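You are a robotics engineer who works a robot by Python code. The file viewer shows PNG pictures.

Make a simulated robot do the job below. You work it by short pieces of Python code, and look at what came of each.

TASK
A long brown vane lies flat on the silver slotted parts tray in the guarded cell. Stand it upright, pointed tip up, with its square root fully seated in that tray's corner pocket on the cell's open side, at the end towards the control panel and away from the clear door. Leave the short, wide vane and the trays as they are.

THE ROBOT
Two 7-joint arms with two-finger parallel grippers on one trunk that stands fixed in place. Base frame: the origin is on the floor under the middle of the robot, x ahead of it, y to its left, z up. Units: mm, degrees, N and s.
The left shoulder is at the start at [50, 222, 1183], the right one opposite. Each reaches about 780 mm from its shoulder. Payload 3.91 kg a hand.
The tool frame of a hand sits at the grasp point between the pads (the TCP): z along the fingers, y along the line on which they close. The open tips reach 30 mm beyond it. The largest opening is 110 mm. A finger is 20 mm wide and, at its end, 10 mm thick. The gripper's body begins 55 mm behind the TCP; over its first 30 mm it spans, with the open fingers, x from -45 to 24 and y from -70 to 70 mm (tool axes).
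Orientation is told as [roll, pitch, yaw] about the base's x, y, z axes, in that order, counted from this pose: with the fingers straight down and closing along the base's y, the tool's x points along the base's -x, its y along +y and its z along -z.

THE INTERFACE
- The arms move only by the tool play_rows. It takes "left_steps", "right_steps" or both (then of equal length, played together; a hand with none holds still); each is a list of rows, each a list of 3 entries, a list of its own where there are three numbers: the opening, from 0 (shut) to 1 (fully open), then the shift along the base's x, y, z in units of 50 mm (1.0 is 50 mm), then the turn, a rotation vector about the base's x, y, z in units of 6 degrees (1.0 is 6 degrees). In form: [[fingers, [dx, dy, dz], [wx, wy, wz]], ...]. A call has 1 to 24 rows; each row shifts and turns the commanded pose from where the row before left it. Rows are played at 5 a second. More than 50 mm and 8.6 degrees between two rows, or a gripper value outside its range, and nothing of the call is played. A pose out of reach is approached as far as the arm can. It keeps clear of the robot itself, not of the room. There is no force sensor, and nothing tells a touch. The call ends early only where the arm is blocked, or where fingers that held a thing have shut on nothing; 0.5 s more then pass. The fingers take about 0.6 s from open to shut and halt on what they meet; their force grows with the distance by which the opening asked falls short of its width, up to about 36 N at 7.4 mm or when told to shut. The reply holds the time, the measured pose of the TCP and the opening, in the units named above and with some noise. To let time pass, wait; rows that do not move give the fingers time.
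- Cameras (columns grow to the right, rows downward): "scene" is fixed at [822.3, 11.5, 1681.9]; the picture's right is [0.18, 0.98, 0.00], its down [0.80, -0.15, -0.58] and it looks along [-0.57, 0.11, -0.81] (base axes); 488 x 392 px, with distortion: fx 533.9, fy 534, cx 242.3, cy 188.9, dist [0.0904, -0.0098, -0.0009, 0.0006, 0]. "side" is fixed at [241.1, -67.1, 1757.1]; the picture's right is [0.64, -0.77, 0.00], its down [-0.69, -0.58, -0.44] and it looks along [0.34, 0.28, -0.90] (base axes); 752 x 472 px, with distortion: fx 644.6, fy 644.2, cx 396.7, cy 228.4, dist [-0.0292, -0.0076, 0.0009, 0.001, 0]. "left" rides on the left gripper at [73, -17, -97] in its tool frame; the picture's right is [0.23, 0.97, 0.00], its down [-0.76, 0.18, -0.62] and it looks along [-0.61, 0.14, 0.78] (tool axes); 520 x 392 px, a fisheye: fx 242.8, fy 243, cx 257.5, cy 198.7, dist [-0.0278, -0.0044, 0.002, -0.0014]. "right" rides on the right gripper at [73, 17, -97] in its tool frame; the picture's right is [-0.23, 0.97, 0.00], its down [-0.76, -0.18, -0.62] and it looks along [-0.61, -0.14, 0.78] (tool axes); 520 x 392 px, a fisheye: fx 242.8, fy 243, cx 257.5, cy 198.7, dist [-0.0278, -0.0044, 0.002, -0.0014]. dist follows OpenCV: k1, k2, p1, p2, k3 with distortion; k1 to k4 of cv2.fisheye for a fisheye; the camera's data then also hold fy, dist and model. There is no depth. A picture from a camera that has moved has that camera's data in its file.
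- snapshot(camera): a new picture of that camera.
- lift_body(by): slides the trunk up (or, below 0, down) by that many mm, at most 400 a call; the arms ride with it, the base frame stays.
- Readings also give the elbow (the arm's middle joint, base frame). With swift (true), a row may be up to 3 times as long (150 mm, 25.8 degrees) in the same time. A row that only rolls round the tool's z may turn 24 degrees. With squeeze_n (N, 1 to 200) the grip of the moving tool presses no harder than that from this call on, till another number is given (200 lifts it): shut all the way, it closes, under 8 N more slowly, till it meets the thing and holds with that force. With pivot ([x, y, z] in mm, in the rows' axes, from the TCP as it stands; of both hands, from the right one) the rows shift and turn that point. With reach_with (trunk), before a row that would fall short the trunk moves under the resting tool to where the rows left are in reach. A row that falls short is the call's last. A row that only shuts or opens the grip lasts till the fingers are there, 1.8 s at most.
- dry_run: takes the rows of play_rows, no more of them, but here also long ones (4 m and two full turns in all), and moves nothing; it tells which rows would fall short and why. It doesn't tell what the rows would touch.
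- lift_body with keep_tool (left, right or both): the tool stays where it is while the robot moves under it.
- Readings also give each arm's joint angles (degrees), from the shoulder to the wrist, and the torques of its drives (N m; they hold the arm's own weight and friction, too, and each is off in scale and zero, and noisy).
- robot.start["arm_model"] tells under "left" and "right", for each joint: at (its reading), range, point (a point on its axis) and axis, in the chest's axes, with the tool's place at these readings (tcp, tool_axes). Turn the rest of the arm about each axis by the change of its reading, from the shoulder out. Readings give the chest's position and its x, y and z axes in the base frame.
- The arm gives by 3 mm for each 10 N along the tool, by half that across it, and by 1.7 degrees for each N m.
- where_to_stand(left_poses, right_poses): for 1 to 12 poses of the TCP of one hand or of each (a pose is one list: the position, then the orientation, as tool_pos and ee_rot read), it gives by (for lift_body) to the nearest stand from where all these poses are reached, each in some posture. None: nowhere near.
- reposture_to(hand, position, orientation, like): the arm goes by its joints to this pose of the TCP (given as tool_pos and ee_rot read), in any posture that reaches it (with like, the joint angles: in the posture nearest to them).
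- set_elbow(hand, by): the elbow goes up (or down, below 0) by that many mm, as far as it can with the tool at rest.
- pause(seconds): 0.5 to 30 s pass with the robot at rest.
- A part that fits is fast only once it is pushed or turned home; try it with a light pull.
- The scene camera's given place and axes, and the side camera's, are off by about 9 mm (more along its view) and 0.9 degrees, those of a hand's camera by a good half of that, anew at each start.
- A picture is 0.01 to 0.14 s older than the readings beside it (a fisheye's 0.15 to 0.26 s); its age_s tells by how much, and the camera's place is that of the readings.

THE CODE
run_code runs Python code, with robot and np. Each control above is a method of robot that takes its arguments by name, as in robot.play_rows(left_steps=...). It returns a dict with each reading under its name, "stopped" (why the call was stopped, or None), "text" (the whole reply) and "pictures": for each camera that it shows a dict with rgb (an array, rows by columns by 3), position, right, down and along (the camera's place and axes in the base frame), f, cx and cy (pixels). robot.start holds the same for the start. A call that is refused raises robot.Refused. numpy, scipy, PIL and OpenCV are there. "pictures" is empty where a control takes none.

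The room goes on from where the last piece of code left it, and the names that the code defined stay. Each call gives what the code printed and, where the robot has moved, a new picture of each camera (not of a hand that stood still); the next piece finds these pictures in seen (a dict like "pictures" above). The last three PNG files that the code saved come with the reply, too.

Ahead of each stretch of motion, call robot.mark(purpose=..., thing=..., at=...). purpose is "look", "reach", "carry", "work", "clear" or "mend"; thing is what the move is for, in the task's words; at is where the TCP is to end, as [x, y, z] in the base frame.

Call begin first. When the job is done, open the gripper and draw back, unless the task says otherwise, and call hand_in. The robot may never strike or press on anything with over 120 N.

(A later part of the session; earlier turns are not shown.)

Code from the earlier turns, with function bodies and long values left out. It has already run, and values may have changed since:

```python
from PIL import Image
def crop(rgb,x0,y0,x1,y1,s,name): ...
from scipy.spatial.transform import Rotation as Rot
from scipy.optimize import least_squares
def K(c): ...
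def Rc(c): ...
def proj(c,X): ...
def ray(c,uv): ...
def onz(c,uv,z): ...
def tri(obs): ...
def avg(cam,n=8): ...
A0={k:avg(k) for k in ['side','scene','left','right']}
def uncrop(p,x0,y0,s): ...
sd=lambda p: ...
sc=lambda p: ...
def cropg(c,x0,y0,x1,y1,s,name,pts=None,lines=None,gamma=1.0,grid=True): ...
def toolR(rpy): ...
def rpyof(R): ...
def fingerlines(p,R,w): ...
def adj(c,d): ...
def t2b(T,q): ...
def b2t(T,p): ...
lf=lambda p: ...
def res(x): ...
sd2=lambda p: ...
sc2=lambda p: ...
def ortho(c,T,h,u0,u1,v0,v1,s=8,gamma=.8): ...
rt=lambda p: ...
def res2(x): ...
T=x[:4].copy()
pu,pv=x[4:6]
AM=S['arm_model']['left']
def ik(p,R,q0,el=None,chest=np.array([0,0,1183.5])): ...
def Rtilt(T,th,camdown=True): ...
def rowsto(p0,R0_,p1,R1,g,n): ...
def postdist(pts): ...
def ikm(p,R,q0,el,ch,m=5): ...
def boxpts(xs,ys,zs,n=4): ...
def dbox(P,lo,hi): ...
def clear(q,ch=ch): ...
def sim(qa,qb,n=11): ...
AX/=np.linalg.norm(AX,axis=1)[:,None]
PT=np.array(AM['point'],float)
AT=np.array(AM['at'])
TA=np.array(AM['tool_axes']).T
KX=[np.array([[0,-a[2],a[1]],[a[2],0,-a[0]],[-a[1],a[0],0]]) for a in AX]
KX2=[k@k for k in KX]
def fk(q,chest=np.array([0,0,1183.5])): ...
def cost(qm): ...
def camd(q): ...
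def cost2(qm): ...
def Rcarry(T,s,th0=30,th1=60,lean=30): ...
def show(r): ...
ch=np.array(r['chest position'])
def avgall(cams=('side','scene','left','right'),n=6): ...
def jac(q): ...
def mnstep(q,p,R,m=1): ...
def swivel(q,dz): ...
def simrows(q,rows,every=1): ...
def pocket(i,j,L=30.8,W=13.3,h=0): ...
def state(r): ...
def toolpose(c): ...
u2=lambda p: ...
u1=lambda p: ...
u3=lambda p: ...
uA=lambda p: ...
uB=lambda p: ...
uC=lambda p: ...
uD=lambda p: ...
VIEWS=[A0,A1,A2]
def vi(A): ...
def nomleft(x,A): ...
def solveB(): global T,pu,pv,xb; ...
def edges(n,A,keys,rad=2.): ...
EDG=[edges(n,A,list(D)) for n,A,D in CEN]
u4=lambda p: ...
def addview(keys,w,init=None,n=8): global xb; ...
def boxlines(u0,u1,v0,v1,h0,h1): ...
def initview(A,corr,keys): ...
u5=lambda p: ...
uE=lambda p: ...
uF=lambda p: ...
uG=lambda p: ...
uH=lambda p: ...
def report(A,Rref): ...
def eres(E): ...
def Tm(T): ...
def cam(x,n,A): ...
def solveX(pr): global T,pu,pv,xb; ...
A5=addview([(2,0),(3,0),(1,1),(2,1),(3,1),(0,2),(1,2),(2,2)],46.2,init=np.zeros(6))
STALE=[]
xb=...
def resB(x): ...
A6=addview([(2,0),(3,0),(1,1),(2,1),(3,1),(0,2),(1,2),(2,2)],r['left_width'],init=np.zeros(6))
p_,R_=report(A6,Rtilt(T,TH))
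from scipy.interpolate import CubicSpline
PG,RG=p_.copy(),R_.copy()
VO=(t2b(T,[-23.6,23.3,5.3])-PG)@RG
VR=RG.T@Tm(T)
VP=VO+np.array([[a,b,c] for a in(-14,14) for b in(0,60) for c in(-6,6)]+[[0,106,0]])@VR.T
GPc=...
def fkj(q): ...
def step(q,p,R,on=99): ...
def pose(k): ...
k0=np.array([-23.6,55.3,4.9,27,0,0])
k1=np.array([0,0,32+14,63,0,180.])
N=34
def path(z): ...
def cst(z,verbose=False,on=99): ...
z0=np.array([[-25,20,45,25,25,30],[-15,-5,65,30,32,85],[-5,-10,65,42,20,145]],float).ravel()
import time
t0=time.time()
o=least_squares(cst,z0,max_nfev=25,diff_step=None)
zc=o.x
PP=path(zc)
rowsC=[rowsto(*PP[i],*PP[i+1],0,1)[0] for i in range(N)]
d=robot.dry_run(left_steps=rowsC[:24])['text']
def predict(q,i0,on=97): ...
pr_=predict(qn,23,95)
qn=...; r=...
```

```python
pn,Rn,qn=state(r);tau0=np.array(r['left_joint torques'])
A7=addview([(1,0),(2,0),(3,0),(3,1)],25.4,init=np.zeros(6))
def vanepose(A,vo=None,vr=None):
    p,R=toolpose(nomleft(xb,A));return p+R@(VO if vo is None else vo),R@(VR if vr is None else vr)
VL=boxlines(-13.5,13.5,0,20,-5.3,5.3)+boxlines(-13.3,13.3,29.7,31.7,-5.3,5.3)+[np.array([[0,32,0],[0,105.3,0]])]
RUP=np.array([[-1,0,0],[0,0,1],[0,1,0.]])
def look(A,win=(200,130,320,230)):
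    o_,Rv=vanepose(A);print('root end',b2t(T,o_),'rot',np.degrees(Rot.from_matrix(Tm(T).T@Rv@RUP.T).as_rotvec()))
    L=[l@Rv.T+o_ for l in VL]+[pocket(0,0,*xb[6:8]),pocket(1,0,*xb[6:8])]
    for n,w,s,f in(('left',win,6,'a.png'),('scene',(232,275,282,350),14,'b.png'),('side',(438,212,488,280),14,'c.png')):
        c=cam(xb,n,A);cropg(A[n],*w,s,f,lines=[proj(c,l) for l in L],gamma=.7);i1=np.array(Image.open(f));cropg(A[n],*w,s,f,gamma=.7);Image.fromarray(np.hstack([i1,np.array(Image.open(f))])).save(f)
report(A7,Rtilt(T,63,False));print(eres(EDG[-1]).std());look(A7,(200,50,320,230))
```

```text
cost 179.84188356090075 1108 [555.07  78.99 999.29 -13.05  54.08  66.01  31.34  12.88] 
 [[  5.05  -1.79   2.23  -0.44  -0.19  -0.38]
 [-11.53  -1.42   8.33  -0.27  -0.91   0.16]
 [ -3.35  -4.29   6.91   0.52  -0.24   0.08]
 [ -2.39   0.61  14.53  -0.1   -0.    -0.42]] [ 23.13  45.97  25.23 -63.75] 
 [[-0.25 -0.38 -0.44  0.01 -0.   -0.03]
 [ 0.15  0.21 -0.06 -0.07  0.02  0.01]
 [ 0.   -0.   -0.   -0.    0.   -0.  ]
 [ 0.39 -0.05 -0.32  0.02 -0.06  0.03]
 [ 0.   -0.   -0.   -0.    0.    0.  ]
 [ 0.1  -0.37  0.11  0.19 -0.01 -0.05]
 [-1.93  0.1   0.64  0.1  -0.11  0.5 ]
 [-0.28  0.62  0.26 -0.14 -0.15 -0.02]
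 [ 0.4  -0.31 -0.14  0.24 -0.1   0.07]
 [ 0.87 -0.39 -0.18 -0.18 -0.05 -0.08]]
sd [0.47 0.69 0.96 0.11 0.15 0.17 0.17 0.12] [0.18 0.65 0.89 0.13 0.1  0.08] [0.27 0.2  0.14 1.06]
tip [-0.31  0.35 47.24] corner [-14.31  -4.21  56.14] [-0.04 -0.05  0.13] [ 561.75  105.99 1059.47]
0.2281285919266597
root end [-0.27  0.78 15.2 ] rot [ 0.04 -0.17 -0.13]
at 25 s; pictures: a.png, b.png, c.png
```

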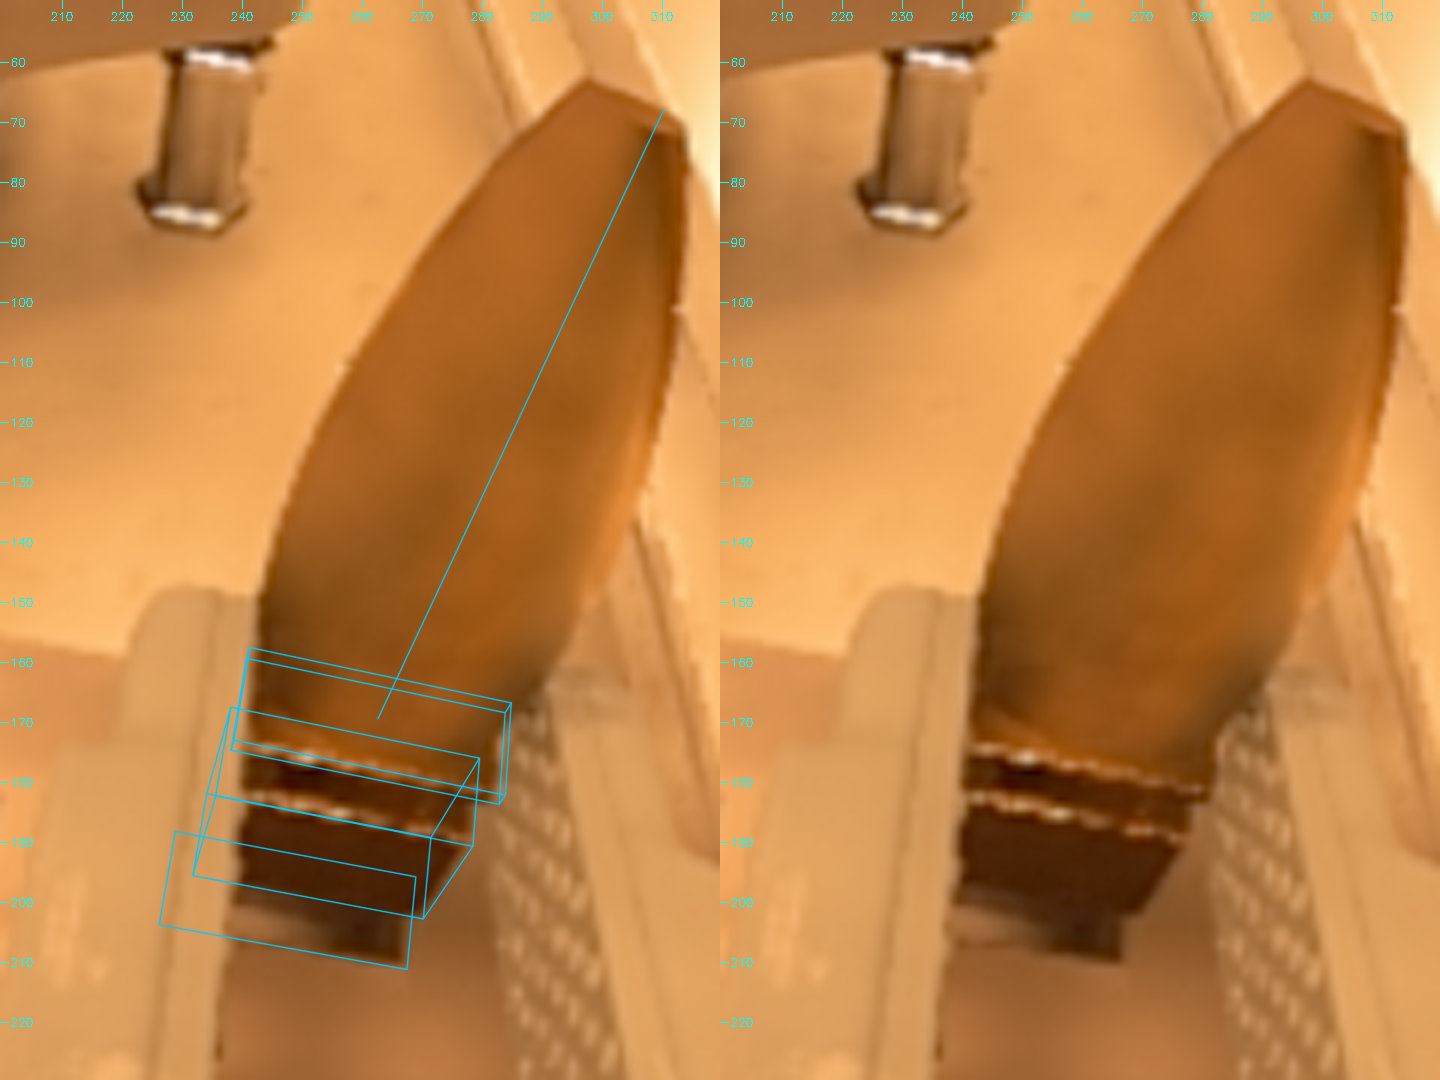

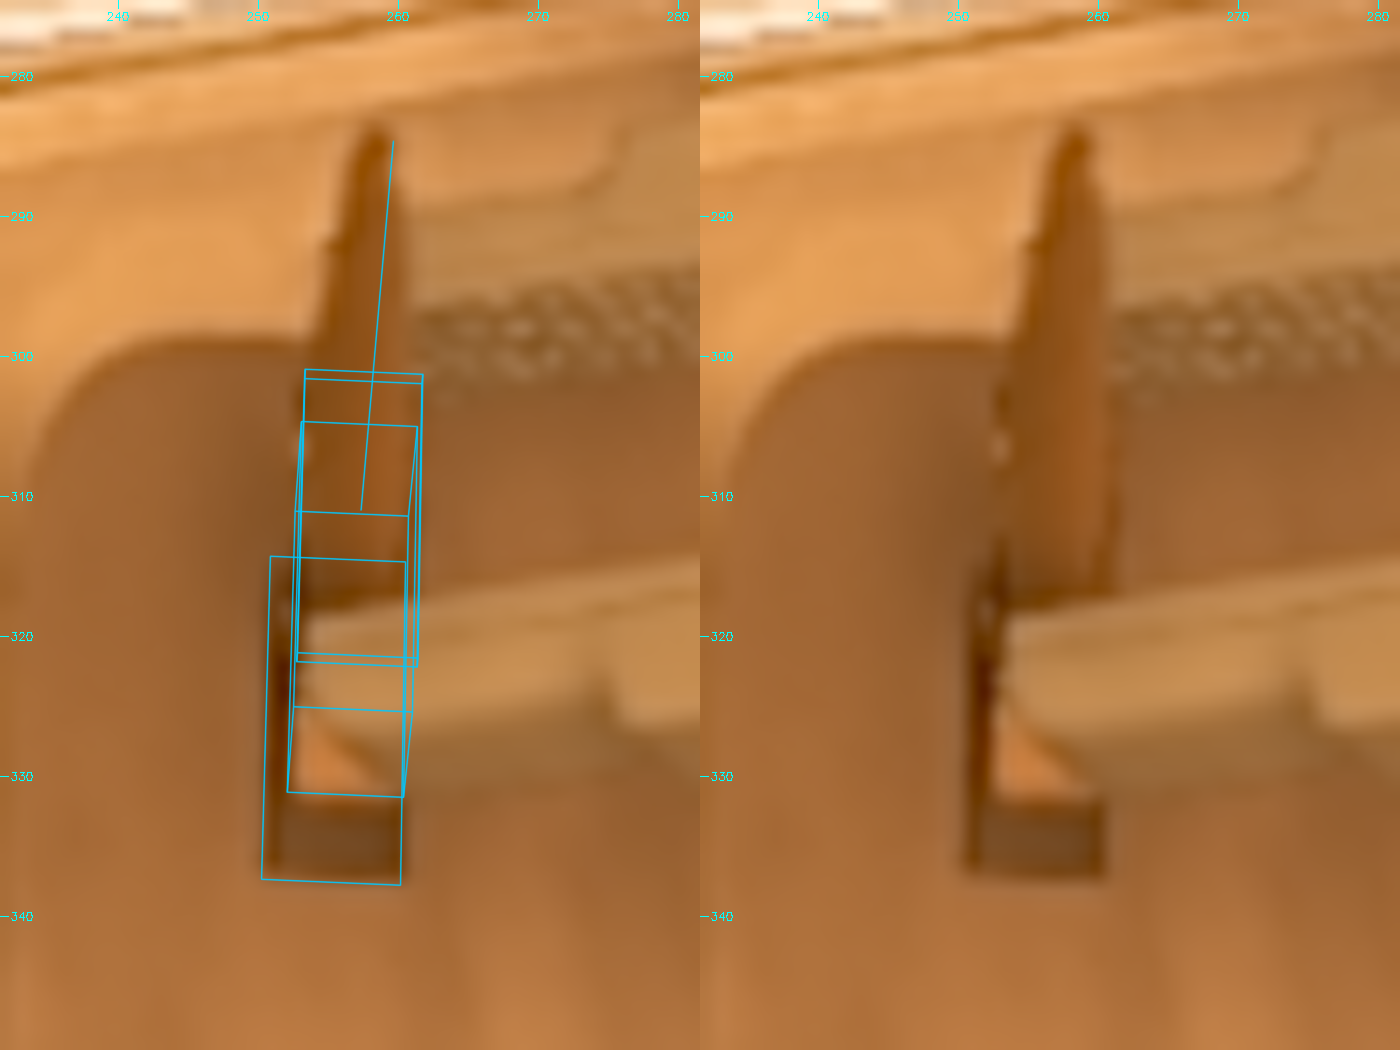

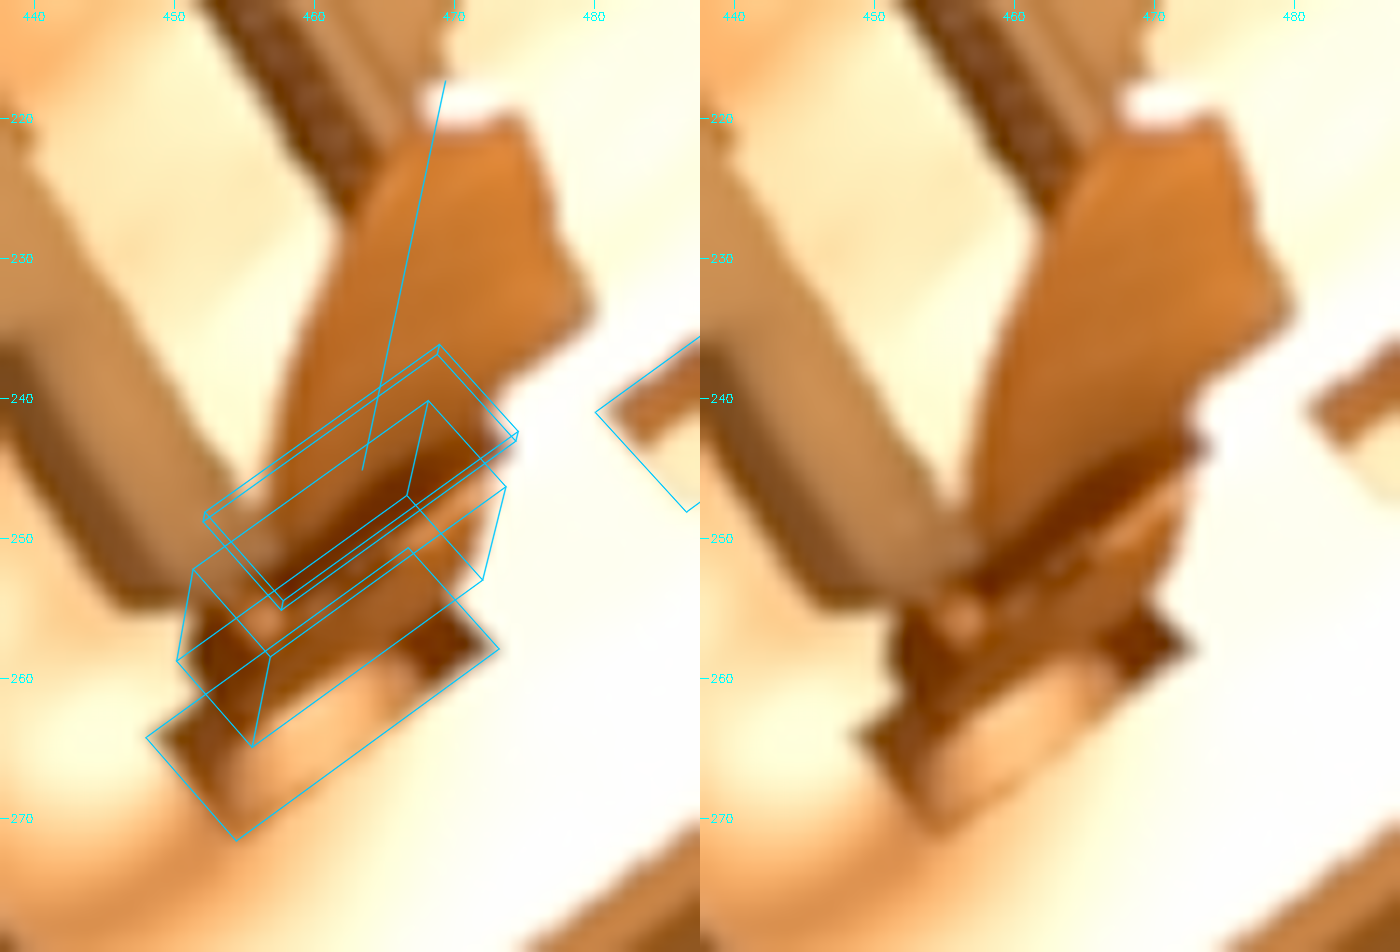

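```python
M=Tm(T)
def lin(ds,g=0): return [[g,list(M@np.array(d,float)/50),[0,0,0]] for d in ds]
robot.mark(purpose='carry',thing='long brown vane',at=[float(v) for v in A7['p']+M@[.35,-.95,-35.2]])
r=robot.play_rows(left_steps=lin([[.35,-.95,-5],[0,0,-5],[0,0,-3.5],[0,0,-2.5],[0,0,-2],[0,0,-1.5]]));show(r)
r=robot.pause(seconds=.5);pn,Rn,qn=state(r);print(clear(qn,ch),np.array(r['left_joint torques'])-tau0)
A8=addview([(1,0),(2,0),(3,0)],25.4);look(A8,(200,50,320,230))
```

```text
None {'clock': 26.1, 'left_tool_pos': [562.3, 105.1, 1040.2], 'left_ee_rot': [0.2, 63.0, 77.3], 'left_width': 25.4, 'left_joint angles': [59.0, 9.9, -13.2, 40.4, 80.6, -104.3, 92.0], 'left_joint torques': [15.53, -0.05, 1.8, 5.87, 1.04, 0.03, -0.08], 'left_elbow': [312.0, 268.4, 1104.2], "left joints allow a turn about the tool's z of": [260.0, -80.0], 'chest position': [0.1, 0.2, 1239.6]}
{'tcp': array([ 562.,  104., 1039.]), 'el': array([ 312.,  268., 1104.]), 'post': 109, 'arm': 65, 'tab': 16, 'rh': 247, 'body': 357} [-0.18 -0.92  0.17  0.18  0.11 -0.01 -0.03]
cost 190.424652470623 1150 [554.9   78.95 998.95 -13.09  54.06  66.    31.35  12.89] 
 [[  5.3   -1.59   2.67  -0.44  -0.17  -0.42]
 [-11.99  -1.05   8.79  -0.29  -0.94   0.14]
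 [ -3.3   -4.5    7.09   0.48  -0.21   0.06]
 [ -2.36   0.36  14.69  -0.12   0.01  -0.44]] [ 23.16  45.99  25.24 -63.41] 
 [[-0.29 -0.39 -0.47  0.04 -0.03 -0.03]
 [ 0.25  0.19 -0.25 -0.06 -0.01  0.03]
 [ 0.   -0.   -0.    0.    0.    0.  ]
 [ 0.33 -0.06 -0.34  0.02 -0.05  0.03]
 [-0.    0.    0.    0.   -0.    0.  ]
 [ 0.05 -0.46  0.11  0.23  0.01 -0.05]
 [-2.13  0.04  0.63  0.15 -0.11  0.5 ]
 [-0.4   0.53  0.27 -0.09 -0.14 -0.02]
 [ 0.34 -0.4  -0.13  0.27 -0.1   0.07]
 [ 0.88 -0.22 -0.02 -0.1  -0.11 -0.08]
 [-0.19 -0.46 -0.27 -0.22  0.36 -0.  ]]
sd [0.43 0.67 0.86 0.1  0.15 0.16 0.17 0.11] [0.18 0.6  0.86 0.13 0.1  0.08] [0.27 0.2  0.14 0.99]
root end [ 0.8  -0.39 -5.03] rot [-0.27 -0.52  0.14]
at 27 s; pictures: scene, left, side, a.png, b.png, c.png
```

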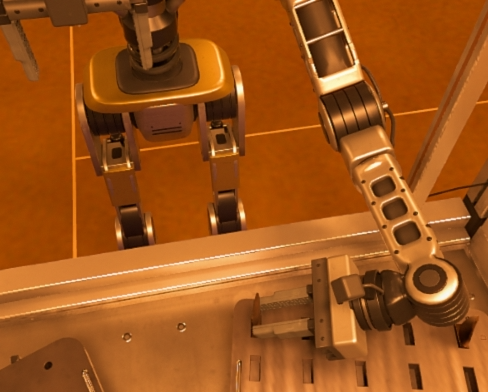

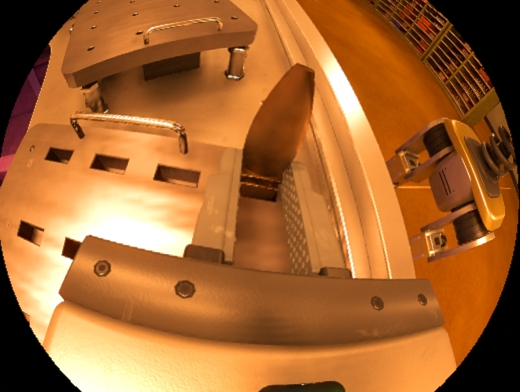

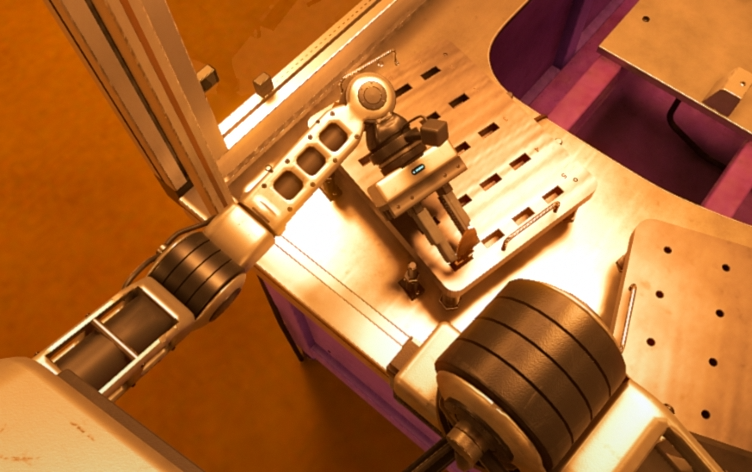

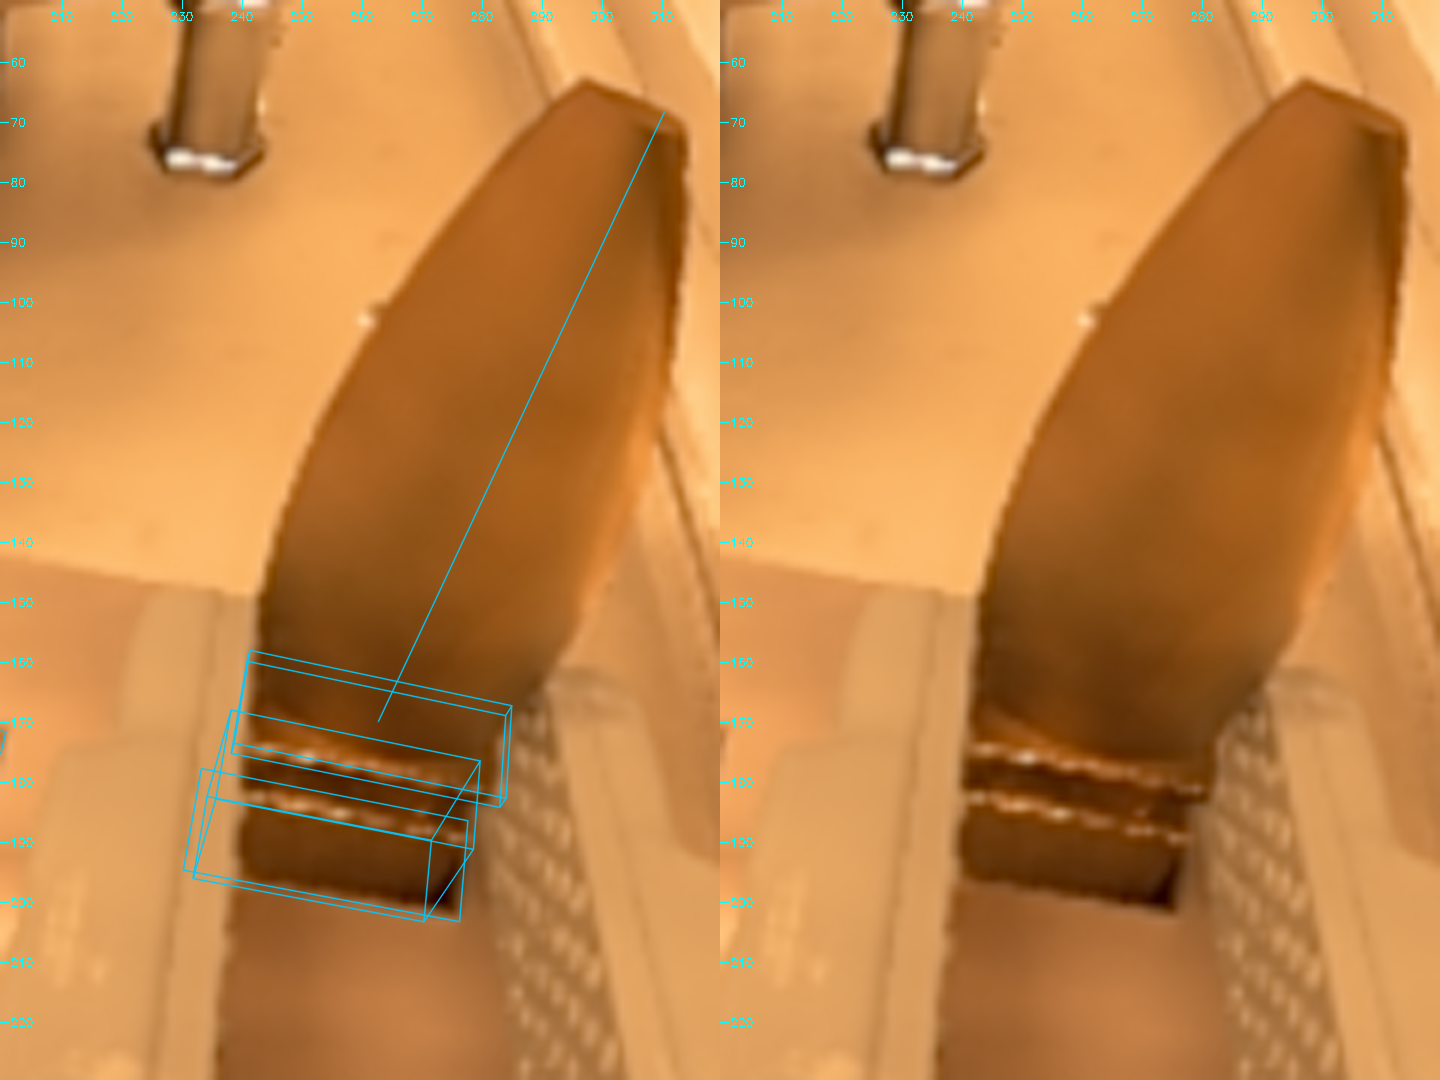

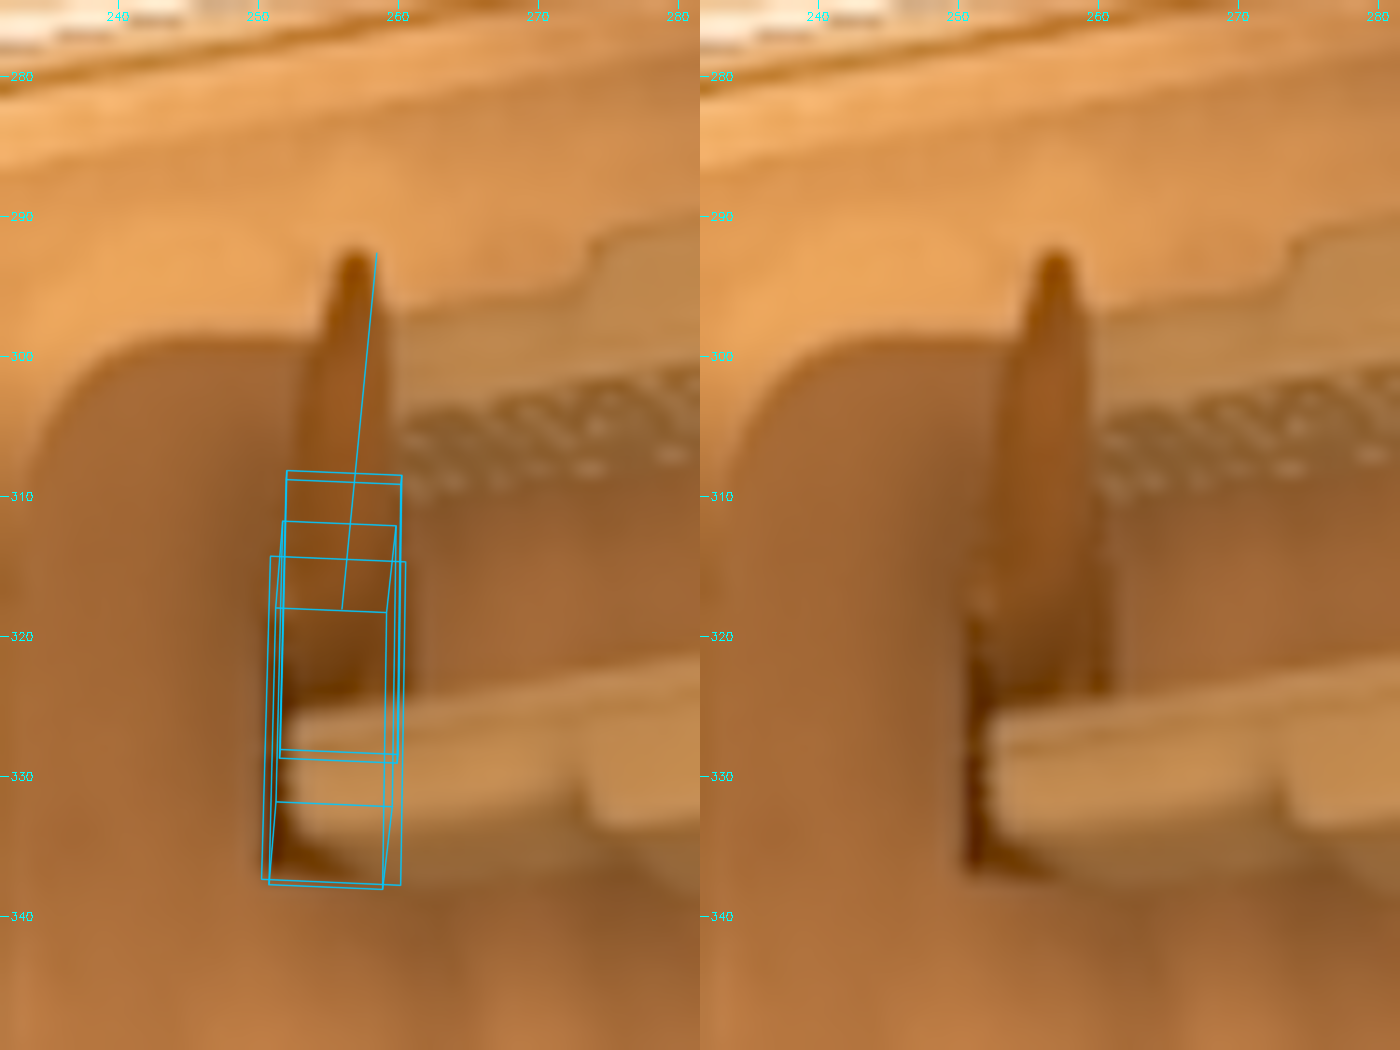

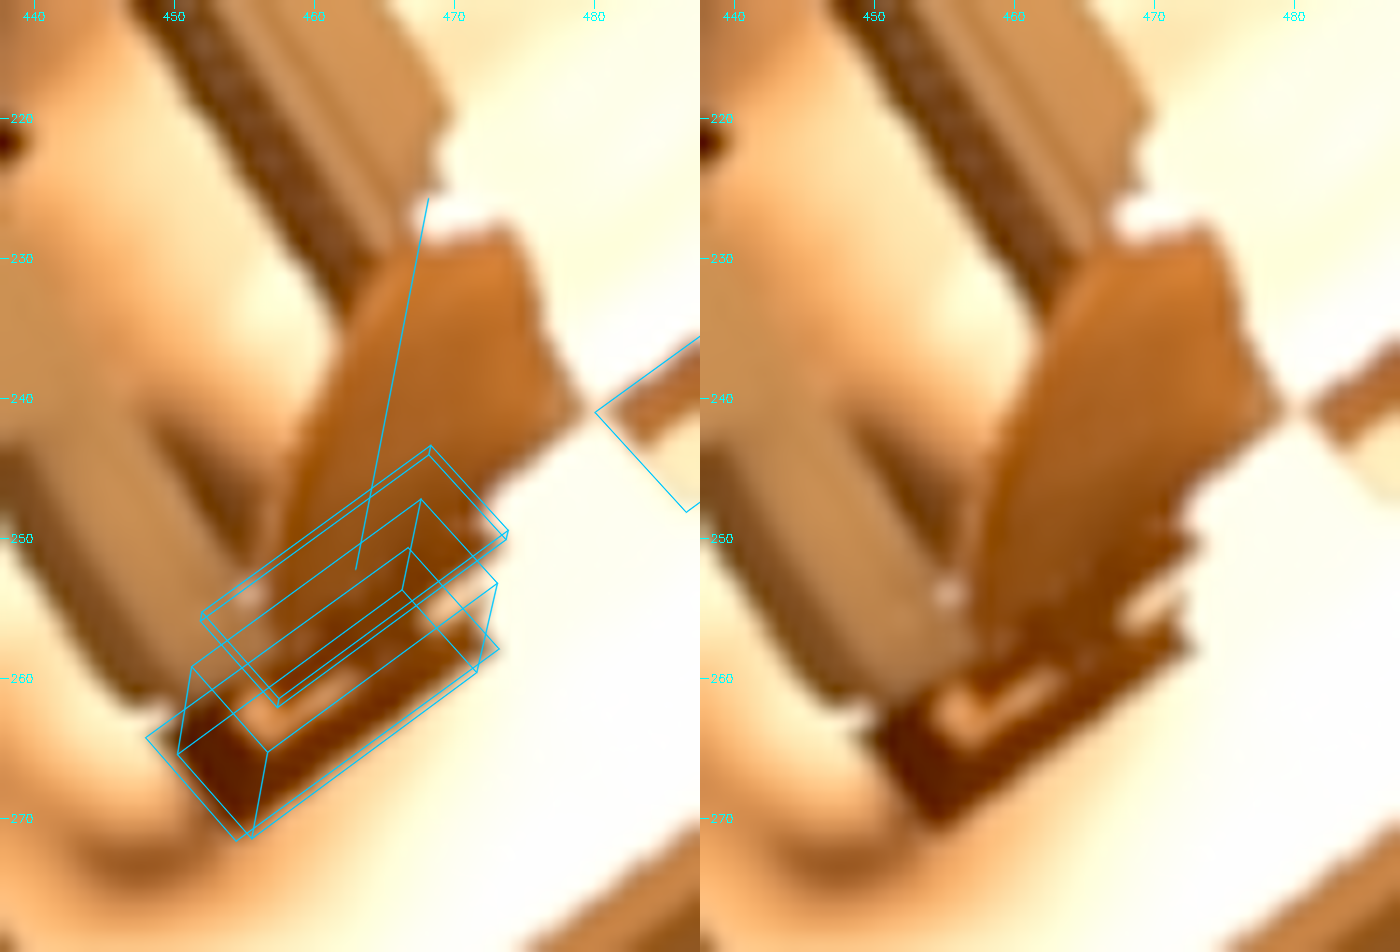

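```python
tau1=np.array(r['left_joint torques'])
robot.mark(purpose='work',thing='long brown vane',at=[float(v) for v in A8['p']+M@[-.4,.1,-17]])
r=robot.play_rows(left_steps=lin([[-.4,.1,-4],[0,0,-4],[0,0,-3.5],[0,0,-2.5],[0,0,-1.7],[0,0,-1.3]]));show(r);print(np.array(r['left_joint torques'])-tau1)
r=robot.pause(seconds=.5);pn,Rn,qn=state(r);print(clear(qn,ch),np.array(r['left_joint torques'])-tau1)
print('tau per 10N up',-(fkj(qn)[3][2]*180/np.pi)/100)
A9=addview([(1,0),(2,0),(3,0),(3,1)],25.4);look(A9,(200,50,320,230));print(A9['p']-A8['p'])
```

```text
None {'clock': 28.0, 'left_tool_pos': [561.3, 104.1, 1027.3], 'left_ee_rot': [-0.5, 63.9, 76.5], 'left_width': 25.4, 'left_joint angles': [58.4, 9.6, -13.1, 38.1, 80.6, -103.5, 89.1], 'left_joint torques': [13.14, 0.13, 0.89, 4.29, -0.02, 0.15, -0.07], 'left_elbow': [311.2, 263.9, 1099.5], "left joints allow a turn about the tool's z of": [260.0, -80.0], 'chest position': [-0.5, 0.2, 1239.7]}
[-2.74  0.17 -1.24 -1.6  -1.15  0.14  0.01]
{'tcp': array([ 561.,  104., 1025.]), 'el': array([ 311.,  267., 1101.]), 'post': 108, 'arm': 65, 'tab': 2, 'rh': 254, 'body': 356} [-3.03  0.41 -1.66 -1.3  -1.23  0.11  0.06]
tau per 10N up [-5.11  0.62 -1.84 -2.38 -1.66  0.02 -0.  ]
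cost 201.70941705588356 1203 [554.79  79.03 998.93 -13.1   54.02  65.98  31.34  12.89] 
 [[  5.47  -1.51   3.04  -0.44  -0.15  -0.43]
 [-12.19  -0.86   9.18  -0.3   -0.96   0.15]
 [ -3.3   -4.58   7.19   0.48  -0.21   0.07]
 [ -2.23   0.35  14.76  -0.13   0.01  -0.43]] [ 23.17  45.98  25.24 -63.3 ] 
 [[-0.31 -0.41 -0.5   0.04 -0.03 -0.04]
 [ 0.31  0.24 -0.32 -0.06 -0.01  0.02]
 [-0.   -0.   -0.    0.    0.    0.  ]
 [ 0.28 -0.06 -0.4   0.03 -0.04  0.02]
 [-0.   -0.    0.    0.    0.   -0.  ]
 [-0.01 -0.46  0.04  0.23  0.02 -0.05]
 [-2.2   0.04  0.52  0.15 -0.1   0.5 ]
 [-0.48  0.54  0.17 -0.09 -0.13 -0.02]
 [ 0.28 -0.4  -0.2   0.28 -0.09  0.07]
 [ 0.98 -0.15 -0.01 -0.08 -0.12 -0.08]
 [-0.15 -0.4  -0.28 -0.19  0.34 -0.01]
 [-0.24 -0.27  0.14 -0.04  0.05  0.03]]
sd [0.38 0.65 0.75 0.09 0.14 0.16 0.16 0.11] [0.17 0.55 0.83 0.12 0.09 0.08] [0.26 0.2  0.14 0.93]
root end [  0.11  -0.34 -18.08] rot [-0.76 -0.64 -0.09]
[  0.04   0.23 -12.84]
at 29 s; pictures: scene, left, side, a.png, b.png, c.png
```

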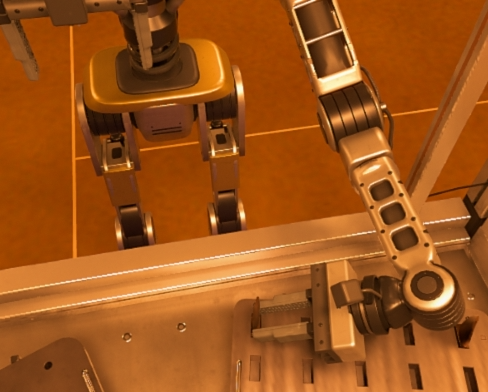

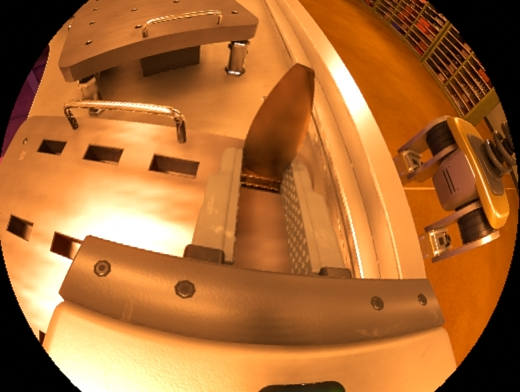

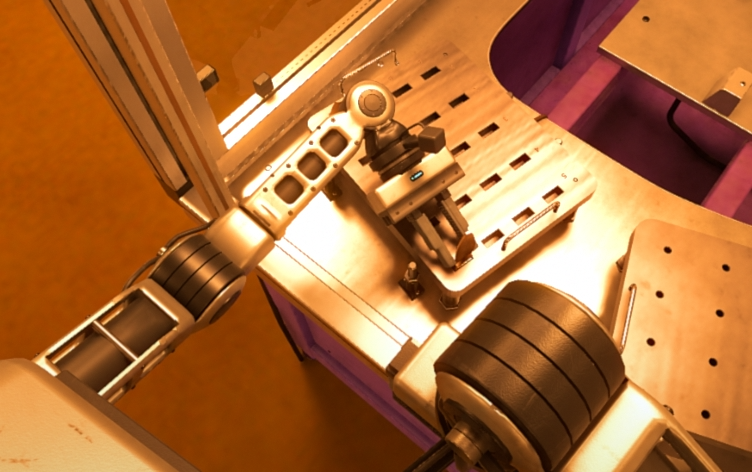

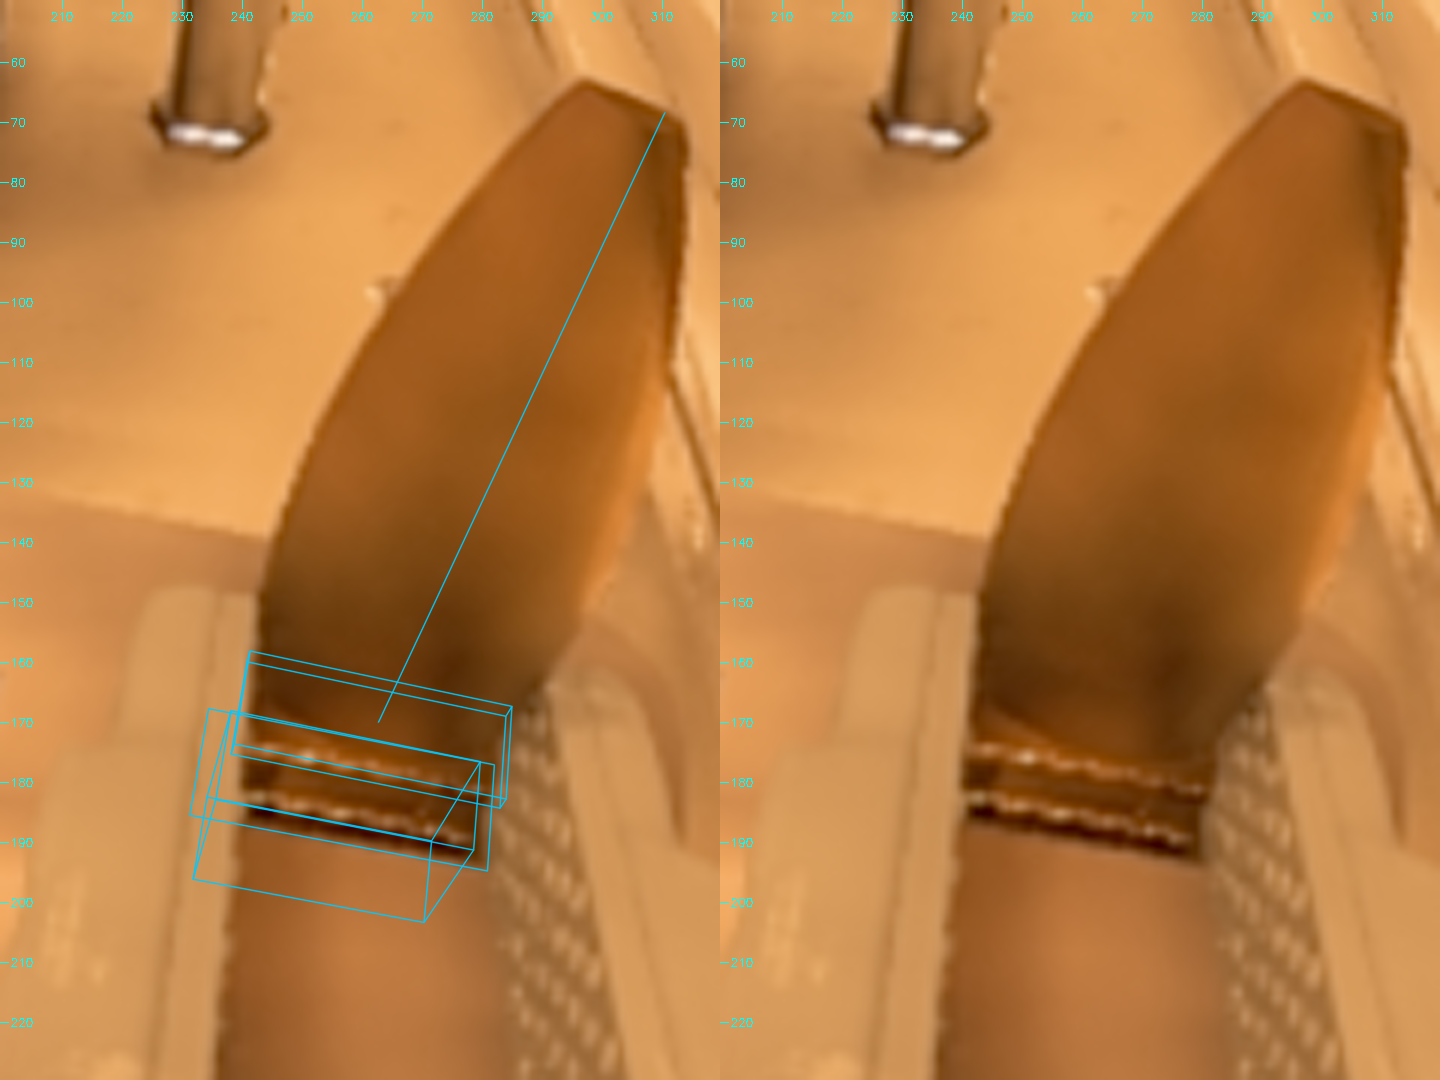

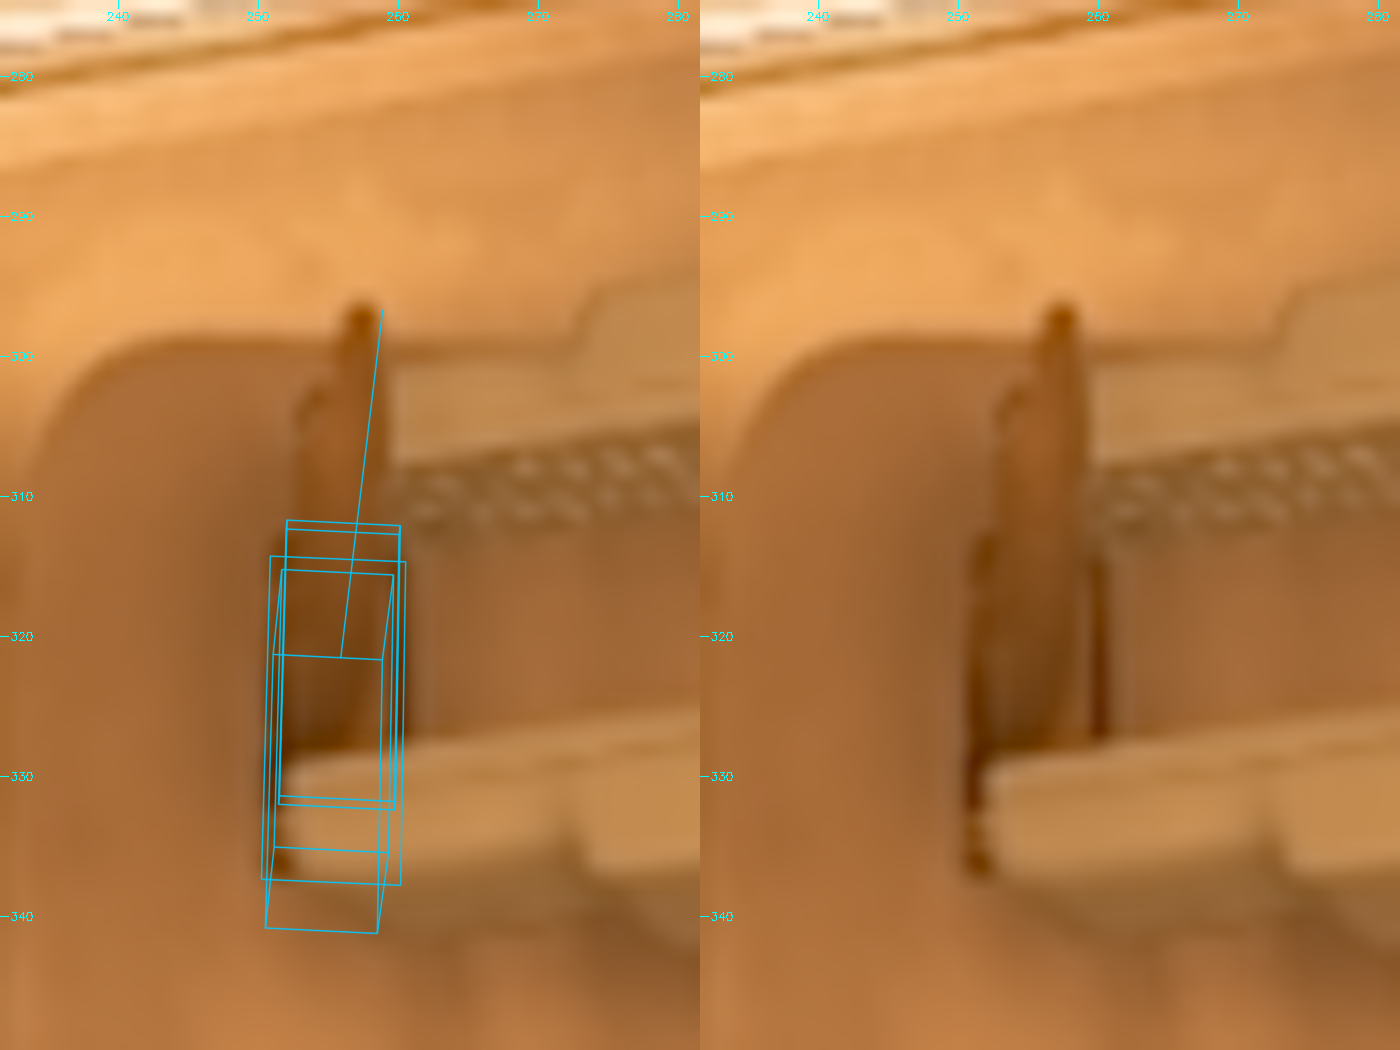

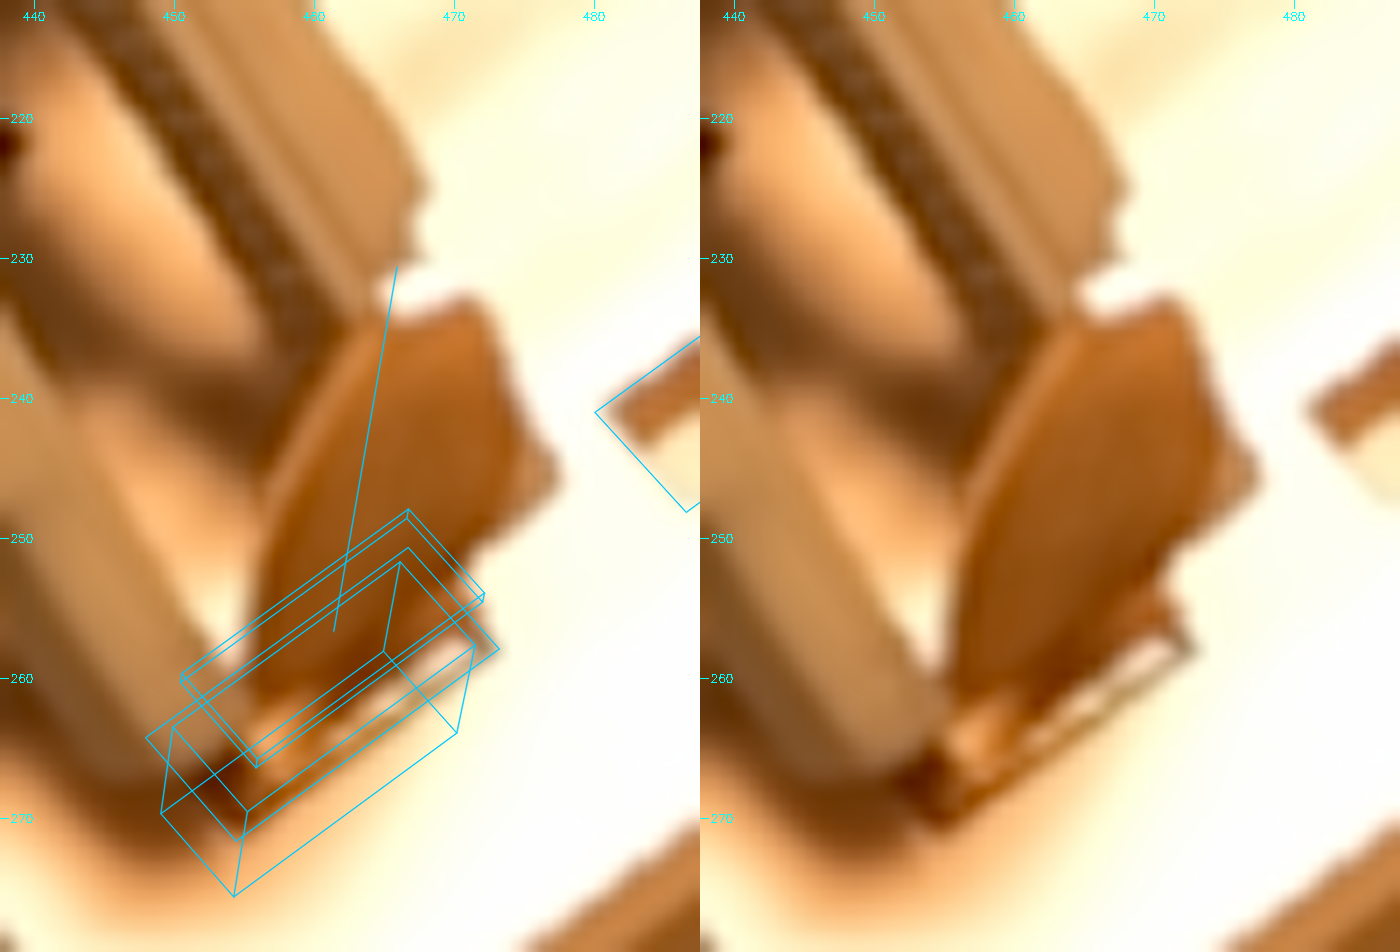

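```python
PG,RG=toolpose(nomleft(xb,A6));VO=(t2b(T,[-23.6,23.3,5.3])-PG)@RG;VR=RG.T@Tm(T)
for A in(A7,A8,A9):
    o_,Rv=vanepose(A);p,R=toolpose(nomleft(xb,A));print(b2t(T,o_),'finger low',b2t(T,p+R@[-10,0,30])[2],'box',b2t(T,p+R@[-45,0,-55])[2])
c2=cam(xb,'left',VIEWS[STALE[0]]);c3=cam(xb,'left',VIEWS[STALE[1]]);c5=cam(xb,'left',A5)
def wallhit(c,uv,v):
    o_=b2t(T,c['position']);d=ray(c,uv)[0]@Tm(T);return o_+d*(v-o_[1])/d[1]
for hw in(5.7,6.0,6.4):
    print(hw,wallhit(c2,u4((665,441)),pv-hw),wallhit(c5,u5((880,199)),2*pv-hw),wallhit(c3,uncrop((560,57),230,0,5),2*pv-hw),wallhit(cam(xb,'side',A0),sd2((870,792)),hw))
c9=cam(xb,'right',A9);o_,Rv=vanepose(A9)
cropg(A9['right'],335,150,390,200,14,'a.png',lines=[proj(c9,l@Rv.T+o_) for l in VL[:6]],gamma=.8)
cropg(A5['left'],310,35,410,105,12,'b.png',lines=[proj(c5,pocket(0,2,29,12,h)) for h in(-1,-20)],gamma=.7)
```

```text
[-0.39 -0.6  14.63] finger low 38.386292176845814 box 45.85296395609714
[ 0.82 -2.09 -5.64] finger low 18.071633709945786 box 24.95177532997593
[  0.15  -2.12 -18.68] finger low 4.980829872279855 box 11.036252605594086
5.7 [  7.2   60.28 -17.13] [ -2.19 126.26 -16.36] [ -3.25 126.26 -13.01] [  0.14   5.7  -19.37]
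6.0 [  7.76  59.98 -18.12] [ -1.93 125.96 -16.96] [ -2.55 125.96 -14.63] [  0.5    6.   -20.42]
6.4 [  8.5   59.58 -19.45] [ -1.59 125.56 -17.78] [ -1.61 125.56 -16.79] [  0.99   6.4  -21.83]
at 29 s; pictures: a.png, b.png
```

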